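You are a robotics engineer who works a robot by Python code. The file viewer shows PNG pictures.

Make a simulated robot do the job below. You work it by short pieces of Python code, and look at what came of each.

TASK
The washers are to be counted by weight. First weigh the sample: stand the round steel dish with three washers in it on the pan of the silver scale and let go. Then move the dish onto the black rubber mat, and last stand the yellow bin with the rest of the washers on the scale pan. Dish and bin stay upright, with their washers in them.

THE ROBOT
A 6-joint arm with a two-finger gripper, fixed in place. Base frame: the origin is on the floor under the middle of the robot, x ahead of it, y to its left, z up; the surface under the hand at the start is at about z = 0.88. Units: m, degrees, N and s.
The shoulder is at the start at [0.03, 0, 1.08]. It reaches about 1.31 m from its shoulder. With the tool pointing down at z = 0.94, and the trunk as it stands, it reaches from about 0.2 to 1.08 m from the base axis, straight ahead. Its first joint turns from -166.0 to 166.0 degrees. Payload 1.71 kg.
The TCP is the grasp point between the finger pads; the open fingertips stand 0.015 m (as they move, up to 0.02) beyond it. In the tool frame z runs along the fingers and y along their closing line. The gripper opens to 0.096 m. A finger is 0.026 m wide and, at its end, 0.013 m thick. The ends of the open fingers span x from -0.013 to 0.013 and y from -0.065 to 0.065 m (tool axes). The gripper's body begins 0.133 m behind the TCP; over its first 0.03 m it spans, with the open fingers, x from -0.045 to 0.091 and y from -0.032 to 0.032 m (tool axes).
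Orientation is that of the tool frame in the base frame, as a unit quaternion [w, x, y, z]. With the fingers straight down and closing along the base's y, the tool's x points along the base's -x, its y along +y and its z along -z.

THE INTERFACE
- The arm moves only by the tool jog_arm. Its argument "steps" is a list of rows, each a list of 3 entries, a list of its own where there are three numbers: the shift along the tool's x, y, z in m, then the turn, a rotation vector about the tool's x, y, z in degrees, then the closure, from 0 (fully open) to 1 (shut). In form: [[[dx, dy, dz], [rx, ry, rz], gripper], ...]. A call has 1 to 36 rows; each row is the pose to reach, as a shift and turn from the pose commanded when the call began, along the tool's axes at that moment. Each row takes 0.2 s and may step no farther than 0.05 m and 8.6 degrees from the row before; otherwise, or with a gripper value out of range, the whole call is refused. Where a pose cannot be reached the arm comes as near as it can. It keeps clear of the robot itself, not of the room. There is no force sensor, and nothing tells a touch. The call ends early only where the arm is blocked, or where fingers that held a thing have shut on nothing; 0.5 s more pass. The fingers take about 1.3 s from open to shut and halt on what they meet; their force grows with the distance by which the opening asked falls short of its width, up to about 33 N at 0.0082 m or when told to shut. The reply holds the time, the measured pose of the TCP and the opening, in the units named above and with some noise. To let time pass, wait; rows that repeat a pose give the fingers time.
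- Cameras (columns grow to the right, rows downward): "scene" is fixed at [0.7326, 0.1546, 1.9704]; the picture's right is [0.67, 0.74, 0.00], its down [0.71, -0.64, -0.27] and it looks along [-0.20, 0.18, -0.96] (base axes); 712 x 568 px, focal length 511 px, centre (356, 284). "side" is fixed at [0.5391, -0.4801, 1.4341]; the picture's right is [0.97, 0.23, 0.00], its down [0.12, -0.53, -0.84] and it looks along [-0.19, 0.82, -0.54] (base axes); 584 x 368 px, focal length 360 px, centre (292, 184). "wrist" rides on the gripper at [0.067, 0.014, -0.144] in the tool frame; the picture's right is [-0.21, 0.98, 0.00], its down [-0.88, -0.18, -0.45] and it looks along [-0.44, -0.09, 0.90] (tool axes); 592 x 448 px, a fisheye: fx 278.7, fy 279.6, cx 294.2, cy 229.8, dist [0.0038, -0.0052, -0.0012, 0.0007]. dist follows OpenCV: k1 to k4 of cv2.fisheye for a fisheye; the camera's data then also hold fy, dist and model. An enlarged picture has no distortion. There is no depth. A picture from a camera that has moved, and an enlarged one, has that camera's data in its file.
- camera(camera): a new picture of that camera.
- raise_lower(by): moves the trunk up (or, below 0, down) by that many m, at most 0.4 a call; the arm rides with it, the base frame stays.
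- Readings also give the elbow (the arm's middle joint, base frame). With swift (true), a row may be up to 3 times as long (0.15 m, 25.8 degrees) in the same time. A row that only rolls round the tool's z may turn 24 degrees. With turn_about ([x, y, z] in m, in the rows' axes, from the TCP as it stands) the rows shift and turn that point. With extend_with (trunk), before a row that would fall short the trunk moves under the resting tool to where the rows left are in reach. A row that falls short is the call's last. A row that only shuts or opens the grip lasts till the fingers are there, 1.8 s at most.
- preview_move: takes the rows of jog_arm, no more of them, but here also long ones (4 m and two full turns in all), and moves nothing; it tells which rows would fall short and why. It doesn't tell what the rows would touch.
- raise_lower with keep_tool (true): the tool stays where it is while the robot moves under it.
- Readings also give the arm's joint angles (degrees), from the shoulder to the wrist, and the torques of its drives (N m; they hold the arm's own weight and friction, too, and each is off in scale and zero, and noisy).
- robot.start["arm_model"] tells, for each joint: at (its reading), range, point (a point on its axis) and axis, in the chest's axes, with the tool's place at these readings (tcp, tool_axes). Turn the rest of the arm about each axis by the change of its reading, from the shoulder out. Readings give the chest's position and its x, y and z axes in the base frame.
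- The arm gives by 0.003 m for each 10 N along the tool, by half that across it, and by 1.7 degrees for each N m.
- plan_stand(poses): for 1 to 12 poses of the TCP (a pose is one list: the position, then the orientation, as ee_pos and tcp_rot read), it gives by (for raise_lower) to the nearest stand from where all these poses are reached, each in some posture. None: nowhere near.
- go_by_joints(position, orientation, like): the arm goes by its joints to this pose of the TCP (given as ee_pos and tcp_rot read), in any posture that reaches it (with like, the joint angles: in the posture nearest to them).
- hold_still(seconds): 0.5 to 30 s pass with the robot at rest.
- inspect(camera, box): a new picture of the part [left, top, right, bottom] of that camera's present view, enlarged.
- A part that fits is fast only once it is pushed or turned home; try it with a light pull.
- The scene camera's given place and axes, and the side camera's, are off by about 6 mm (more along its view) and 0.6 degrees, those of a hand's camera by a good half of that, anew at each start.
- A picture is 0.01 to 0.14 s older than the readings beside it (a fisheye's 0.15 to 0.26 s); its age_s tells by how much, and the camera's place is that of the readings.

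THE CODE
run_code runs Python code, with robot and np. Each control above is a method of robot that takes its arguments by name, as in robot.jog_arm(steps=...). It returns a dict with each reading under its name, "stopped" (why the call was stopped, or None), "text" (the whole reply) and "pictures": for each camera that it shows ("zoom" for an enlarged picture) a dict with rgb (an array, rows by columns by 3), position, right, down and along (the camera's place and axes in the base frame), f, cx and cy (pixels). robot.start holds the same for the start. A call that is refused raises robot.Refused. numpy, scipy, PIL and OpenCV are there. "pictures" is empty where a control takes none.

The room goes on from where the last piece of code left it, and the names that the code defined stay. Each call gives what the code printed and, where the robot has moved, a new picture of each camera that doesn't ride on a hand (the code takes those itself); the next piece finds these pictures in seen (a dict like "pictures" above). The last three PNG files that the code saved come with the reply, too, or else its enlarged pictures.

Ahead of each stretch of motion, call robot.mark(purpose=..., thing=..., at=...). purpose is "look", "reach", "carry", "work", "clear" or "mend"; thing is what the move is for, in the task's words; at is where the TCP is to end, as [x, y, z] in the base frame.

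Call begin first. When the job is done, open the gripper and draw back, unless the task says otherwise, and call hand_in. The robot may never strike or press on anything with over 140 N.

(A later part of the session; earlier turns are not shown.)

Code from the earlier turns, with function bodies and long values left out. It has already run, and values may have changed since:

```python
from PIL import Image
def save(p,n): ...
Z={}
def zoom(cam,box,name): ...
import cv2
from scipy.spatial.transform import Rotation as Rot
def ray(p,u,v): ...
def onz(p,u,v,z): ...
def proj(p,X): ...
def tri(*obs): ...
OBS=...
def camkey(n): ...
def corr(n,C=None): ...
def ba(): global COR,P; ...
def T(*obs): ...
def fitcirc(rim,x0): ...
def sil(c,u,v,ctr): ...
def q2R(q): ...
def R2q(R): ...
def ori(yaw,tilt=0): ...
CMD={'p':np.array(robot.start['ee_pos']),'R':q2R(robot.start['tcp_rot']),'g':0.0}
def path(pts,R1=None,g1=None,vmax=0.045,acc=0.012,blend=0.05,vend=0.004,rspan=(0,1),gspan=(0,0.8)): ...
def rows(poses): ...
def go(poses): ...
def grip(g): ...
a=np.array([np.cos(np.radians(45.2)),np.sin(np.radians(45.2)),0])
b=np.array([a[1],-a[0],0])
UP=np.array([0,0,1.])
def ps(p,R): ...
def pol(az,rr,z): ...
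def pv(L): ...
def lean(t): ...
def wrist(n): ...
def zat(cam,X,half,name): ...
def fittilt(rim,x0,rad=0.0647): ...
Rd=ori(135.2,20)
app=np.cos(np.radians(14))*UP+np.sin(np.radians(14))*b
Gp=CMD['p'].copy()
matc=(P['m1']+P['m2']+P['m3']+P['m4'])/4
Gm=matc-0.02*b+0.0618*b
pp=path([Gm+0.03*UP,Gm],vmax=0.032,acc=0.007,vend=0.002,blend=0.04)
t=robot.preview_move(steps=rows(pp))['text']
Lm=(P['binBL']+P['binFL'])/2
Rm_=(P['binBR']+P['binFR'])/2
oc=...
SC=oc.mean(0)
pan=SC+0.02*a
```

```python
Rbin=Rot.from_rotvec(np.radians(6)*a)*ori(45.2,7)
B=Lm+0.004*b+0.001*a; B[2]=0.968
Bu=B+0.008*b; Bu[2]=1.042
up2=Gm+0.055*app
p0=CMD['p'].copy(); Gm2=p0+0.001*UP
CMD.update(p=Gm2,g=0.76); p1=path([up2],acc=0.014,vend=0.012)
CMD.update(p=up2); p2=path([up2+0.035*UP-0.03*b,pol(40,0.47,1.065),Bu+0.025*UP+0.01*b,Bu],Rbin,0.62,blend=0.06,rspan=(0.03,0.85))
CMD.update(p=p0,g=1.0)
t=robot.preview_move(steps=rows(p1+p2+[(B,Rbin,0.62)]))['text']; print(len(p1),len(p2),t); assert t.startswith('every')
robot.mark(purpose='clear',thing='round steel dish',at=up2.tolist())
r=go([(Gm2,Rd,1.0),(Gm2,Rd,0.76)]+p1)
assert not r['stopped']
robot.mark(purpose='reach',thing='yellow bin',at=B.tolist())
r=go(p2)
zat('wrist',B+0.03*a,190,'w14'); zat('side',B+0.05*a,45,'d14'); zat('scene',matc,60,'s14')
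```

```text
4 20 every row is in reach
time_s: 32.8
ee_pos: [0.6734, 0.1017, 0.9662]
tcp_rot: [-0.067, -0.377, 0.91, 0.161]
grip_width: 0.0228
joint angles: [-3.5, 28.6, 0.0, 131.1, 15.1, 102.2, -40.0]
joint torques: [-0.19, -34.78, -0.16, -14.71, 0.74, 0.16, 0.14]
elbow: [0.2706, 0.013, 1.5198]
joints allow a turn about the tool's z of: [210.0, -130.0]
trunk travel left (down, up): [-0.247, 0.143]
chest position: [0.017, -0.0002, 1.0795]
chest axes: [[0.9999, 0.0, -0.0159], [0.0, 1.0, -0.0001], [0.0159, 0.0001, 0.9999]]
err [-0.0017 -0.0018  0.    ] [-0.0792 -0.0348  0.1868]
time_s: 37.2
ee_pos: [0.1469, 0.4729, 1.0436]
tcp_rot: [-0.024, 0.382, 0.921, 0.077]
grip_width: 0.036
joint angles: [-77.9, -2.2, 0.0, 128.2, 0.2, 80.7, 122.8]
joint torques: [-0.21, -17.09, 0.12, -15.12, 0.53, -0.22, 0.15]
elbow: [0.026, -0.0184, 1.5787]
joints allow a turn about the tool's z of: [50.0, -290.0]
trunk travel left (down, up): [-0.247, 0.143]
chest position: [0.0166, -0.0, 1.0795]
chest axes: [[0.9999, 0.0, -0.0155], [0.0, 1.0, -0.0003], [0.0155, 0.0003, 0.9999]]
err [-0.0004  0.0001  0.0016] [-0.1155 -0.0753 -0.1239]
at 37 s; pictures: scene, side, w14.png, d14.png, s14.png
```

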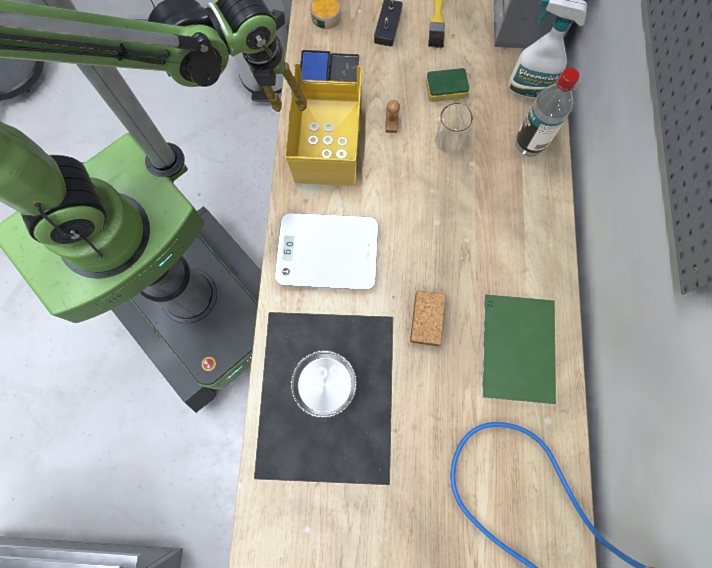

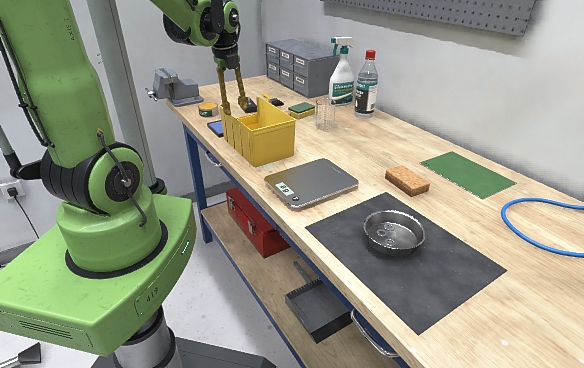

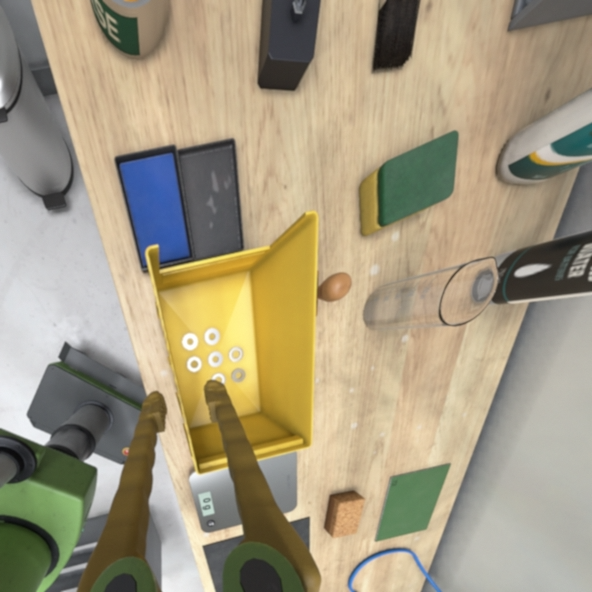

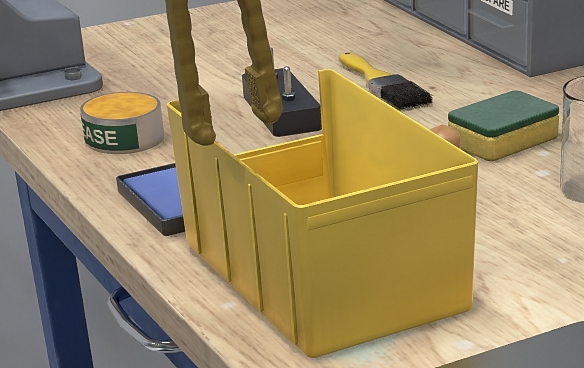

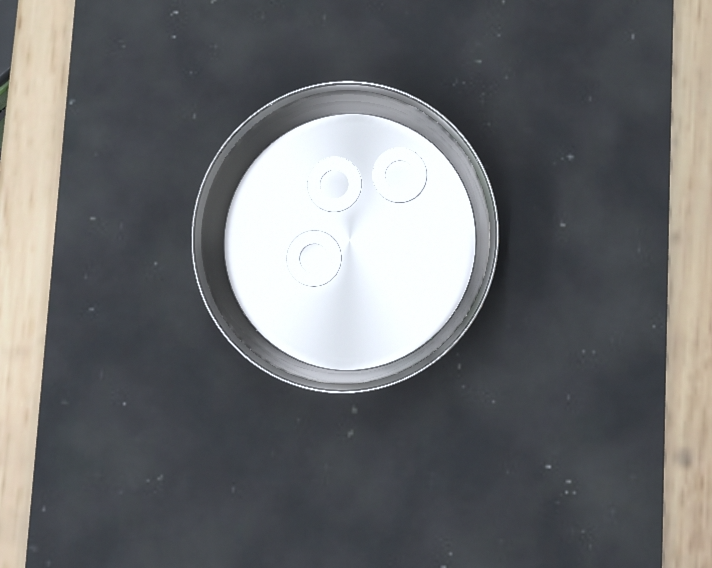

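```python
zat('wrist',B+0.04*a,125,'w15')
im=Z['w15']['rgb'].copy()
for n in ['binBL','binBR','binFL','binFR']:
    u,v=proj(corr('w15'),P[n])[0]; print(n,u,v); cv2.circle(im,(int(round(u)),int(round(v))),2,(255,0,0),-1)
for X in [B,np.array(r['ee_pos'])+0.011*Rbin.apply([0,0,1])]:
    u,v=proj(corr('w15'),X)[0]; print(u,v); cv2.circle(im,(int(round(u)),int(round(v))),2,(0,0,255),-1)
Image.fromarray(im).resize((1184,1184),Image.BICUBIC).save('a.png')
```

```text
binBL 239.08782520798843 604.2982973839551
binBR 536.5037825986581 530.7875643034623
binFL 97.57762493026024 14.946322876490626
binFR 546.620629144383 -88.91844300519483
181.14744015025124 360.923198658479
201.37764156543028 414.3068114351741
at 37 s; pictures: w15.png, a.png
```

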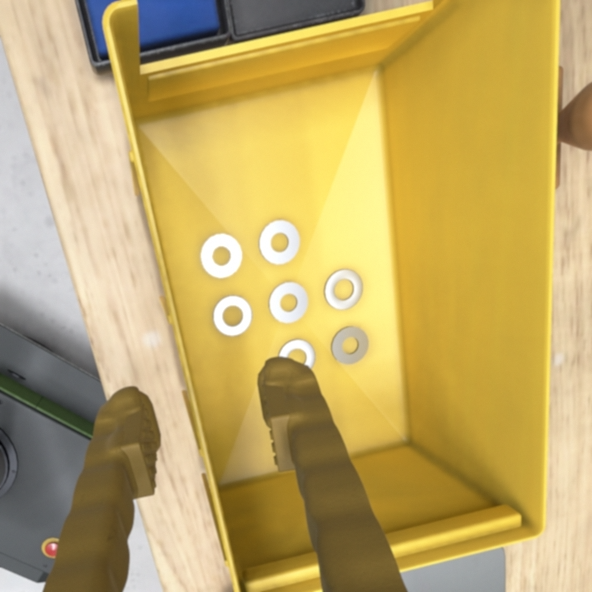

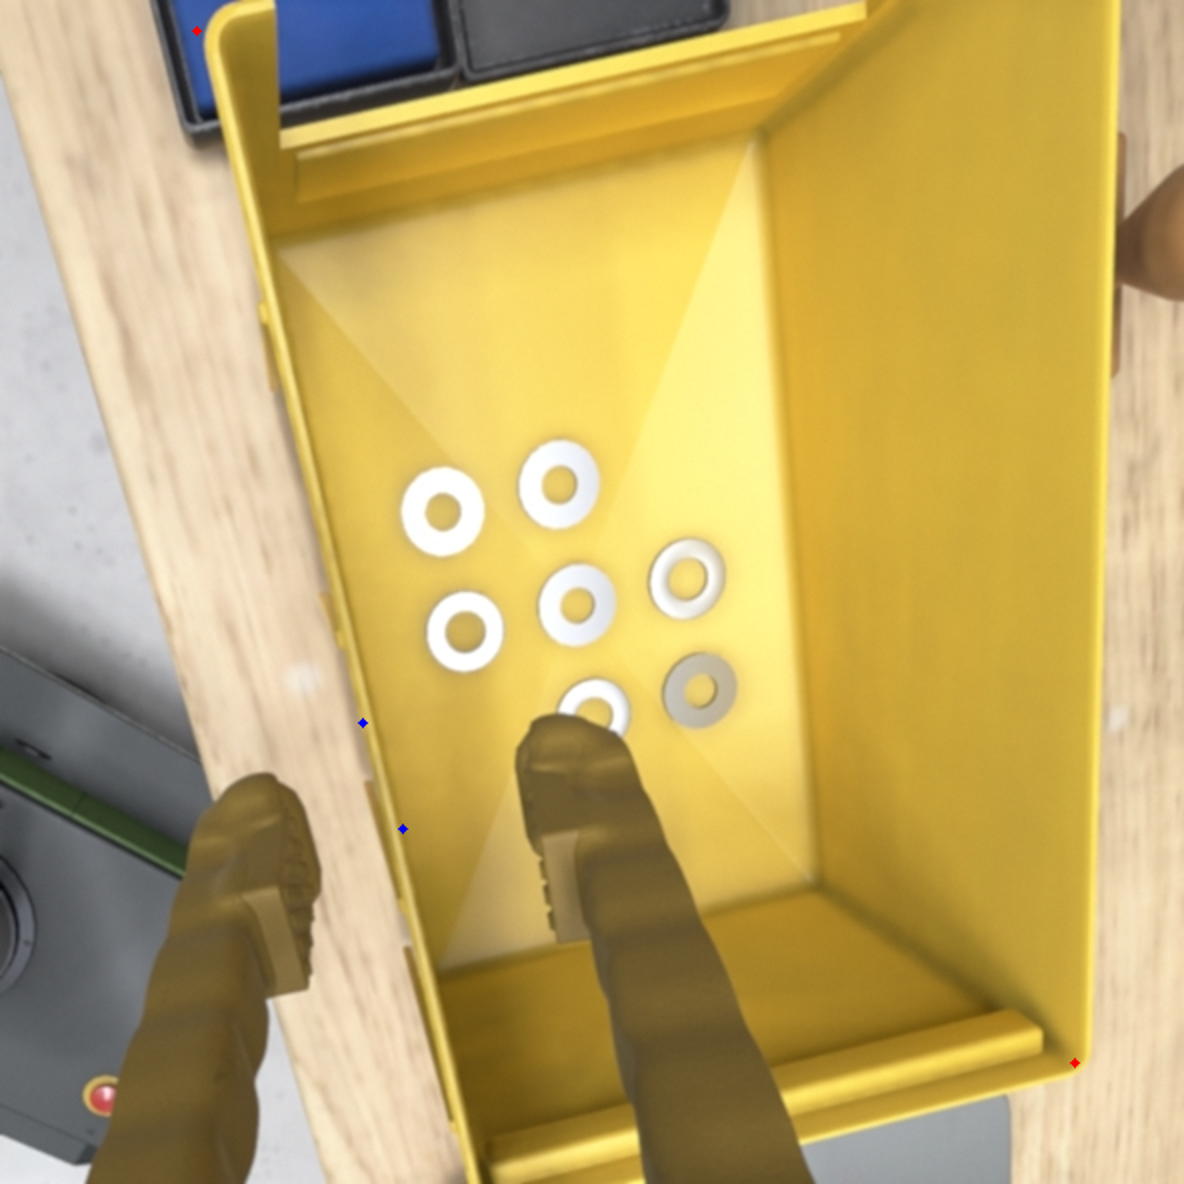

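```python
B[2]=0.967
pp=path([B],vmax=0.025,acc=0.011,vend=0.003)
t=robot.preview_move(steps=rows(pp))['text']; print(t); assert t.startswith('every')
r=go(pp+[(B,Rbin,1.0)])
zat('wrist',B+0.04*a,150,'w16'); zat('side',B+0.05*a,45,'d16'); zoom('scene',[260,50,400,200],'s16')
```

```text
every row is in reach
time_s: 39.7
ee_pos: [0.1407, 0.4768, 0.9678]
tcp_rot: [-0.024, 0.384, 0.92, 0.076]
grip_width: 0.0032
joint angles: [-78.6, 6.4, 0.0, 140.9, 0.2, 80.7, 123.8]
joint torques: [0.26, -18.78, -0.15, -13.13, 0.51, -0.35, 0.28]
elbow: [0.0393, 0.0541, 1.5746]
joints allow a turn about the tool's z of: [50.0, -290.0]
trunk travel left (down, up): [-0.247, 0.143]
chest position: [0.0166, -0.0002, 1.0795]
chest axes: [[0.9999, 0.0, -0.0155], [0.0, 1.0, -0.0001], [0.0155, 0.0001, 0.9999]]
err [-0.0009 -0.0016  0.0008] [-0.0245 -0.1338  0.1337]
s16 (568, 712, 3) {'position': array([0.7326, 0.1546, 1.9704]), 'right': array([0.6698, 0.7425, 0.    ]), 'down': array([ 0.7145, -0.6446, -0.2719]), 'along': array([-0.2019,  0.1821, -0.9623]), 'f': 1934.5, 'cx': 454.5, 'cy': 886.1, 'age_s': 0.051}
at 40 s; pictures: scene, side, w16.png, d16.png, s16.png
```

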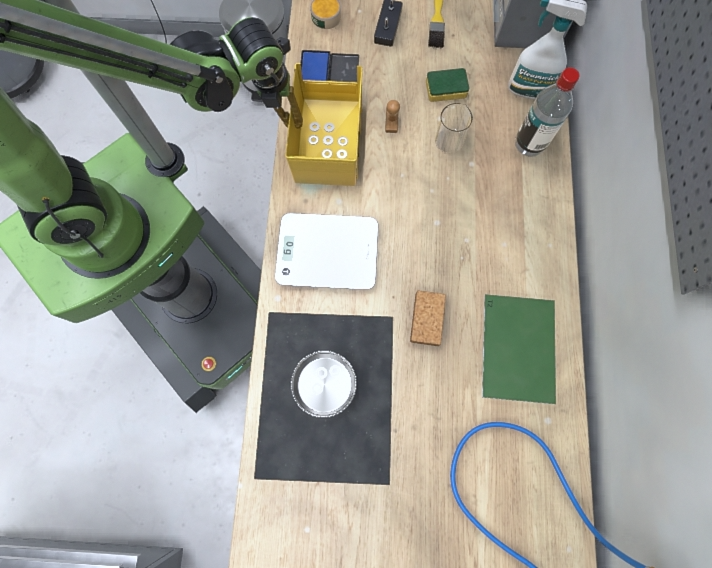

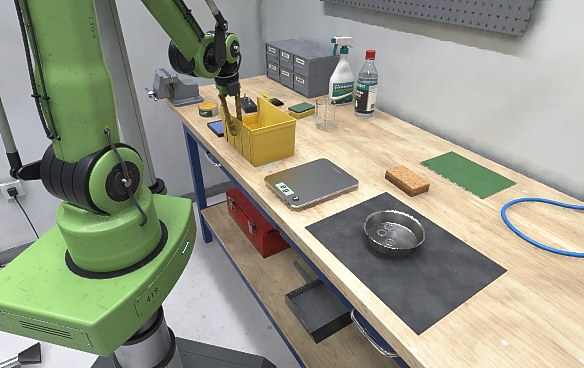

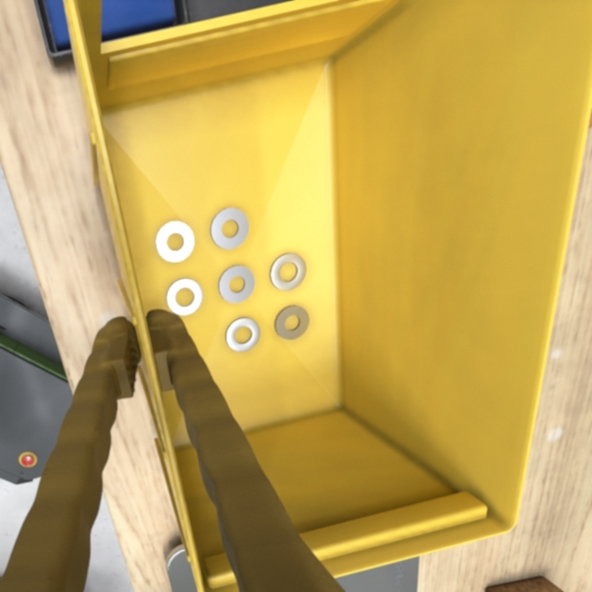

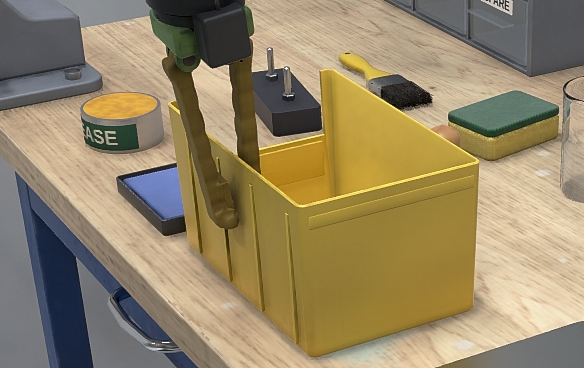

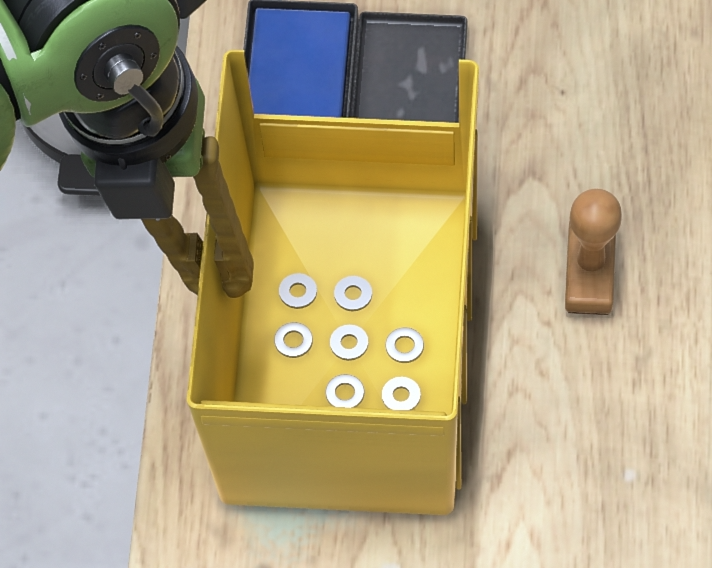

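```python
BC=(P['binBL']+P['binBR']+P['binFL']+P['binFR'])/4+0.001*a
sh=pan+0.001*a-BC; sh[2]=0.019; Q=B+sh; print(sh@a,sh@b,Q)
robot.mark(purpose='carry',thing='yellow bin',at=Q.tolist())
r=go(path([B+0.04*UP+0.004*b],vmax=0.009,acc=0.004,vend=0.003))
zat('wrist',CMD['p']+0.04*a,150,'w17'); zat('side',B+0.05*a,45,'d17'); zoom('scene',[260,50,400,200],'s17')
```

```text
0.039058313215764306 0.2822840454997102 [0.3695 0.3073 0.986 ]
time_s: 41.6
ee_pos: [0.1446, 0.4752, 1.0087]
tcp_rot: [-0.025, 0.384, 0.92, 0.077]
grip_width: 0.0032
joint angles: [-78.1, 1.5, 0.0, 133.9, 0.3, 80.6, 123.3]
joint torques: [-0.76, -17.36, 0.21, -15.75, 0.26, -0.71, 0.21]
elbow: [0.0325, 0.0113, 1.5778]
joints allow a turn about the tool's z of: [50.0, -290.0]
trunk travel left (down, up): [-0.247, 0.143]
chest position: [0.0166, -0.0002, 1.0795]
chest axes: [[0.9999, 0.0, -0.0155], [0.0, 1.0, -0.0001], [0.0155, 0.0001, 0.9999]]
err [ 0.0001 -0.0004  0.0017] [-0.0861  0.0155  0.1396]
s17 (568, 712, 3) {'position': array([0.7326, 0.1546, 1.9704]), 'right': array([0.6698, 0.7425, 0.    ]), 'down': array([ 0.7145, -0.6446, -0.2719]), 'along': array([-0.2019,  0.1821, -0.9623]), 'f': 1934.5, 'cx': 454.5, 'cy': 886.1, 'age_s': 0.098}
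at 42 s; pictures: scene, side, w17.png, d17.png, s17.png
```

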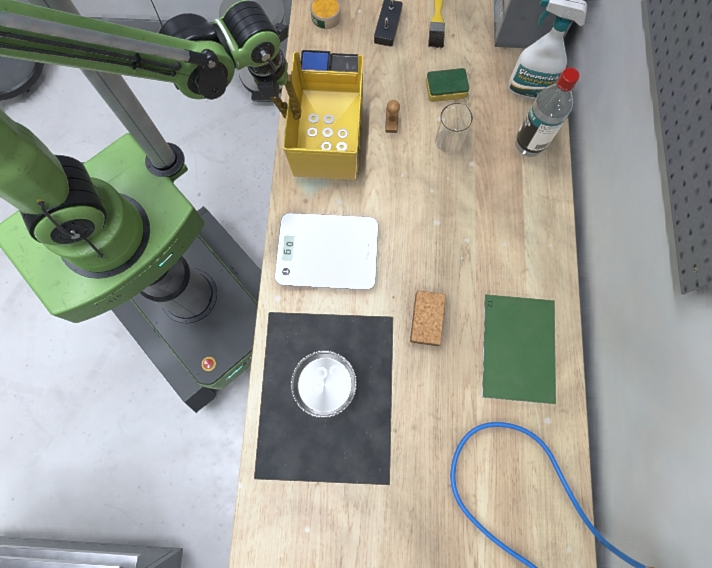

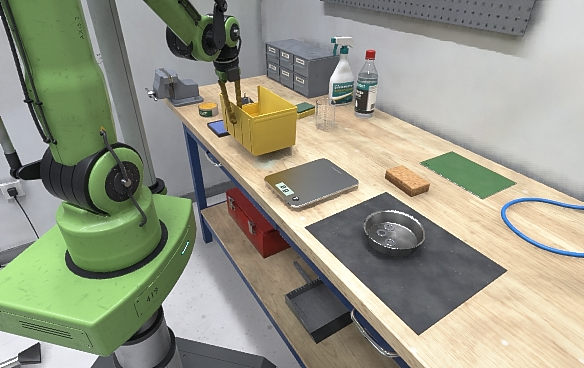

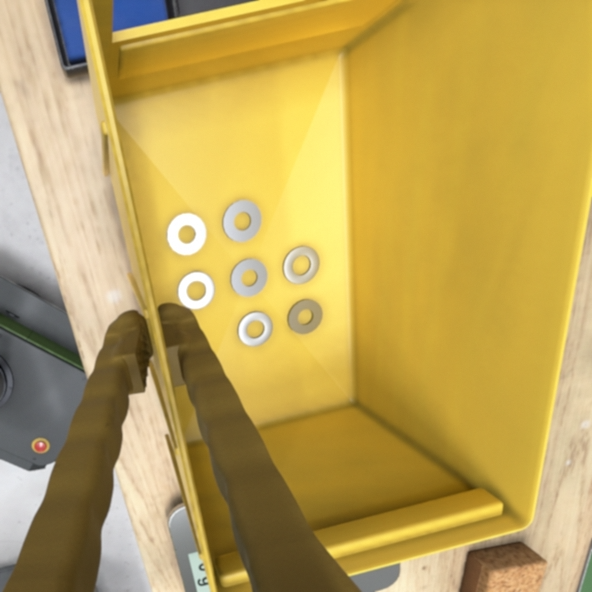

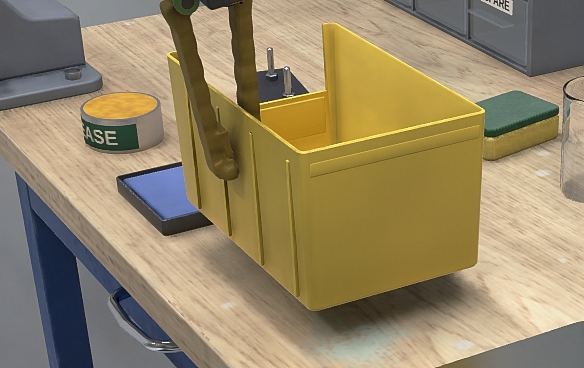

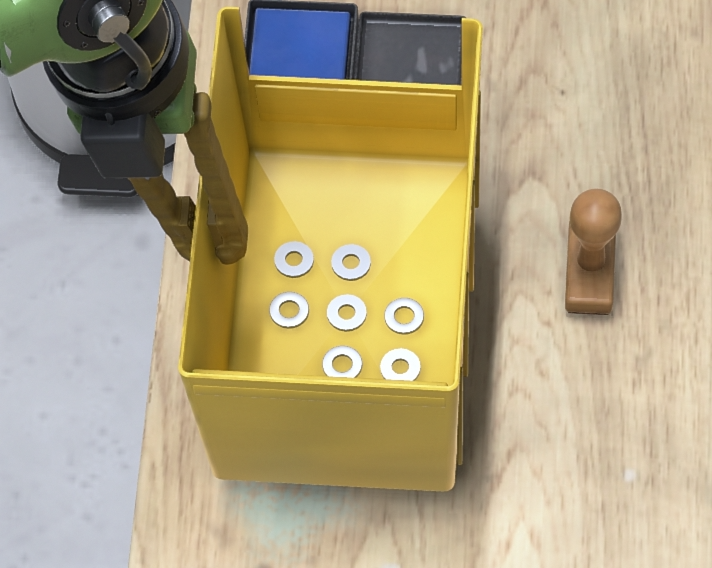

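```python
pp=path([Q+0.03*UP,Q],vmax=0.03,acc=0.007,vend=0.002,blend=0.035)
t=robot.preview_move(steps=rows(pp))['text']; print(len(pp),t); assert t.startswith('every')
r=go(pp)
zat('wrist',CMD['p']+0.02*a,150,'w18'); zat('side',pan+0.05*UP,55,'d18'); zat('scene',pan+0.05*UP,75,'s18')
```

```text
15 every row is in reach
time_s: 44.9
ee_pos: [0.3702, 0.3063, 0.9852]
tcp_rot: [-0.024, 0.384, 0.92, 0.077]
grip_width: 0.0032
joint angles: [-40.0, 0.1, 0.0, 137.2, 6.0, 82.8, 84.9]
joint torques: [0.08, -16.16, 0.13, -14.42, 0.75, -0.63, 0.17]
elbow: [0.0295, 0.0004, 1.5787]
joints allow a turn about the tool's z of: [80.0, -250.0]
trunk travel left (down, up): [-0.247, 0.143]
chest position: [0.0169, -0.0, 1.0795]
chest axes: [[0.9999, 0.0, -0.0157], [0.0, 1.0, -0.0003], [0.0157, 0.0003, 0.9999]]
err [ 0.0007 -0.001  -0.0008] [-0.13   -0.0899  0.1308]
at 45 s; pictures: scene, side, w18.png, d18.png, s18.png
```

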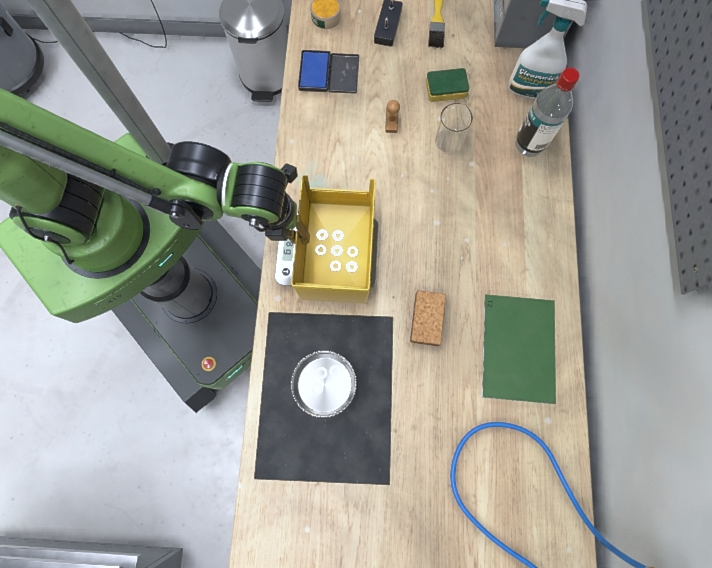

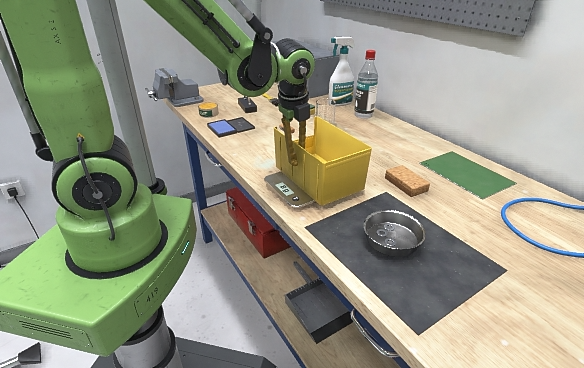

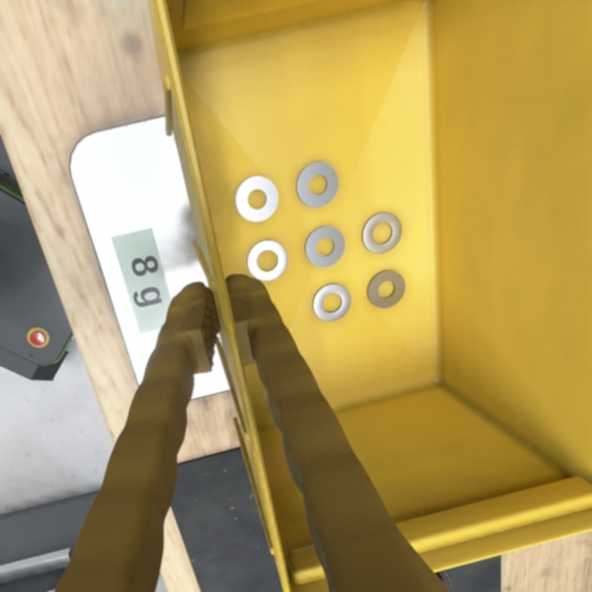

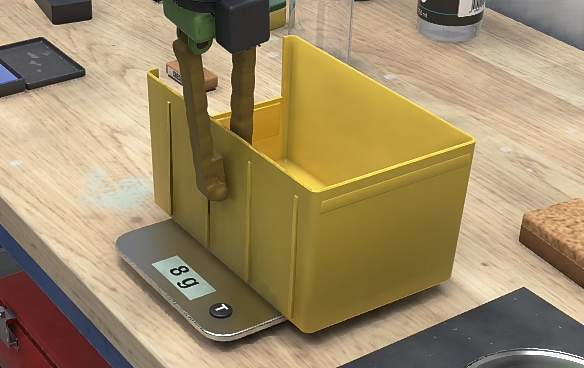

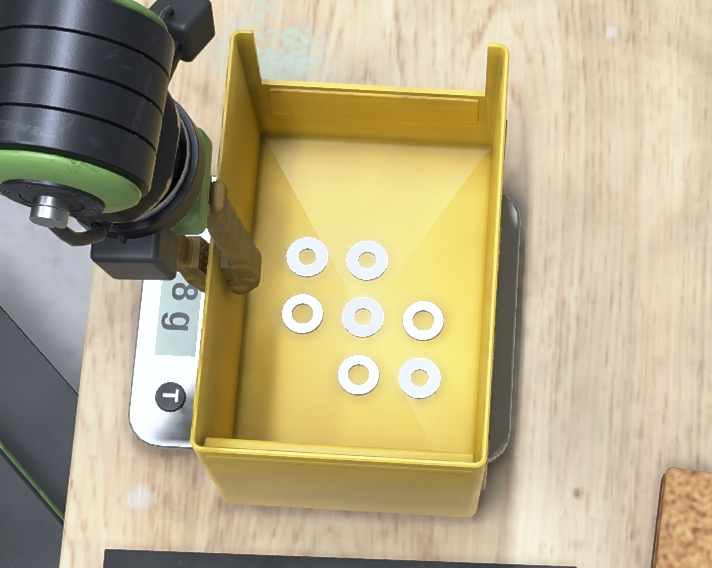

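```python
Q2=Q-0.0015*UP
end=Q2+0.16*UP-0.03*a
p0=CMD['p'].copy(); CMD.update(p=Q2,g=0.6); pp=path([Q2+0.08*UP,end],None,0.0,gspan=(0,0.9)); CMD.update(p=p0,g=1.0)
t=robot.preview_move(steps=rows(pp))['text']; print(len(pp),t); assert t.startswith('every')
r=go([(Q2,Rbin,1.0)])
robot.mark(purpose='clear',thing='yellow bin',at=end.tolist())
r=go([(Q2,Rbin,0.6)]+pp)
zat('side',pan+0.05*UP,55,'d19'); zat('scene',(pan+matc)/2,150,'s19'); zat('side',matc,45,'d20')
```

```text
8 every row is in reach
time_s: 45.3
ee_pos: [0.3692, 0.3065, 0.9848]
tcp_rot: [-0.023, 0.384, 0.92, 0.078]
grip_width: 0.0032
joint angles: [-40.0, 0.1, 0.0, 137.5, 6.0, 82.6, 84.8]
joint torques: [-0.38, -16.39, 0.45, -14.74, 0.69, -0.62, 0.23]
elbow: [0.0284, 0.0009, 1.5791]
joints allow a turn about the tool's z of: [80.0, -250.0]
trunk travel left (down, up): [-0.247, 0.143]
chest position: [0.0168, -0.0002, 1.0795]
chest axes: [[0.9999, 0.0, -0.0156], [0.0, 1.0, -0.0001], [0.0156, 0.0001, 0.9999]]
err [-0.0003 -0.0008  0.0003] [-0.2793 -0.1515  0.1192]
time_s: 48.7
ee_pos: [0.3487, 0.2861, 1.1452]
tcp_rot: [-0.027, 0.384, 0.92, 0.078]
grip_width: 0.0952
joint angles: [-39.7, -17.6, 0.0, 109.9, 6.3, 82.8, 84.5]
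joint torques: [-0.67, -9.79, 0.08, -17.48, 0.49, -0.45, 0.28]
elbow: [-0.0883, -0.0978, 1.5558]
joints allow a turn about the tool's z of: [90.0, -250.0]
trunk travel left (down, up): [-0.247, 0.143]
chest position: [0.0167, -0.0002, 1.0795]
chest axes: [[0.9999, 0.0, -0.0155], [0.0, 1.0, 0.0], [0.0155, 0.0, 0.9999]]
err [0.0004 0.0001 0.0007] [-0.1038  0.2702  0.1542]
at 49 s; pictures: scene, side, d19.png, s19.png, d20.png
```

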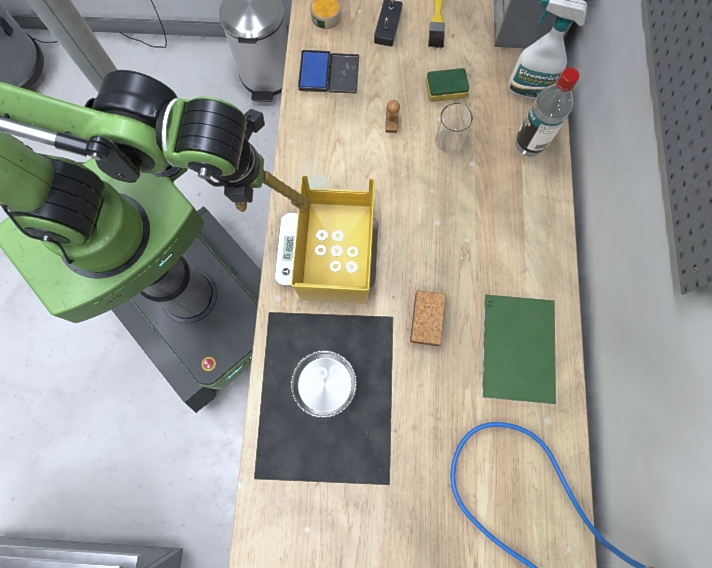

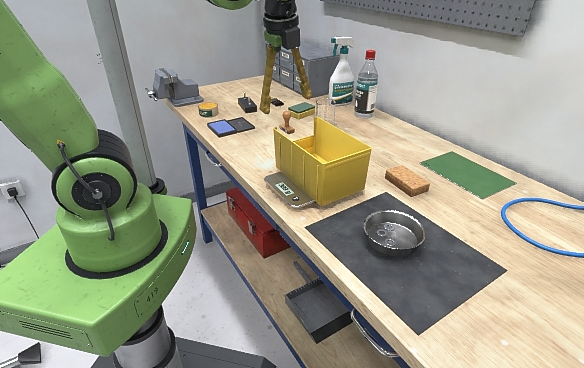

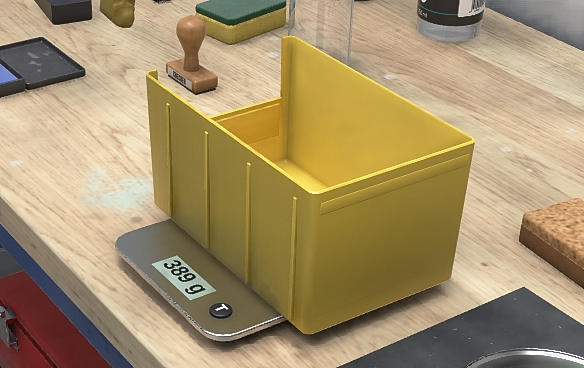

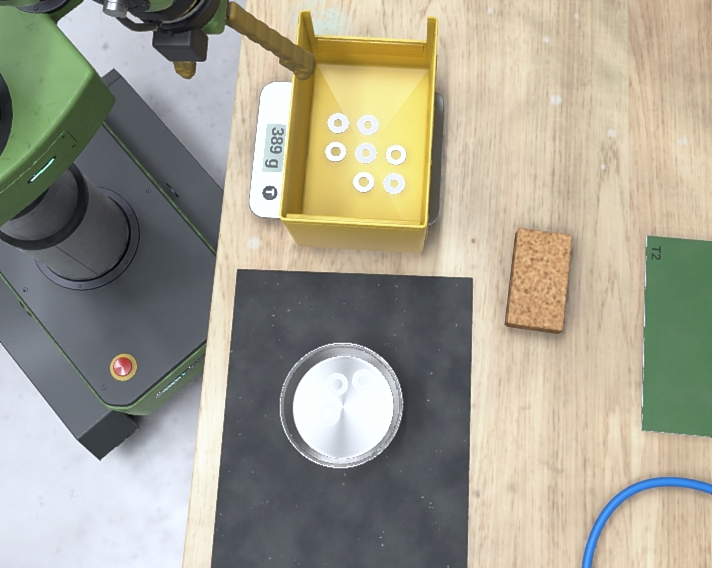

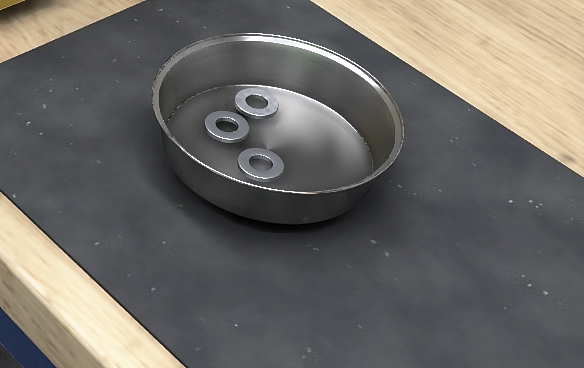

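Request:
hand_in()

```text
Handed in.
```

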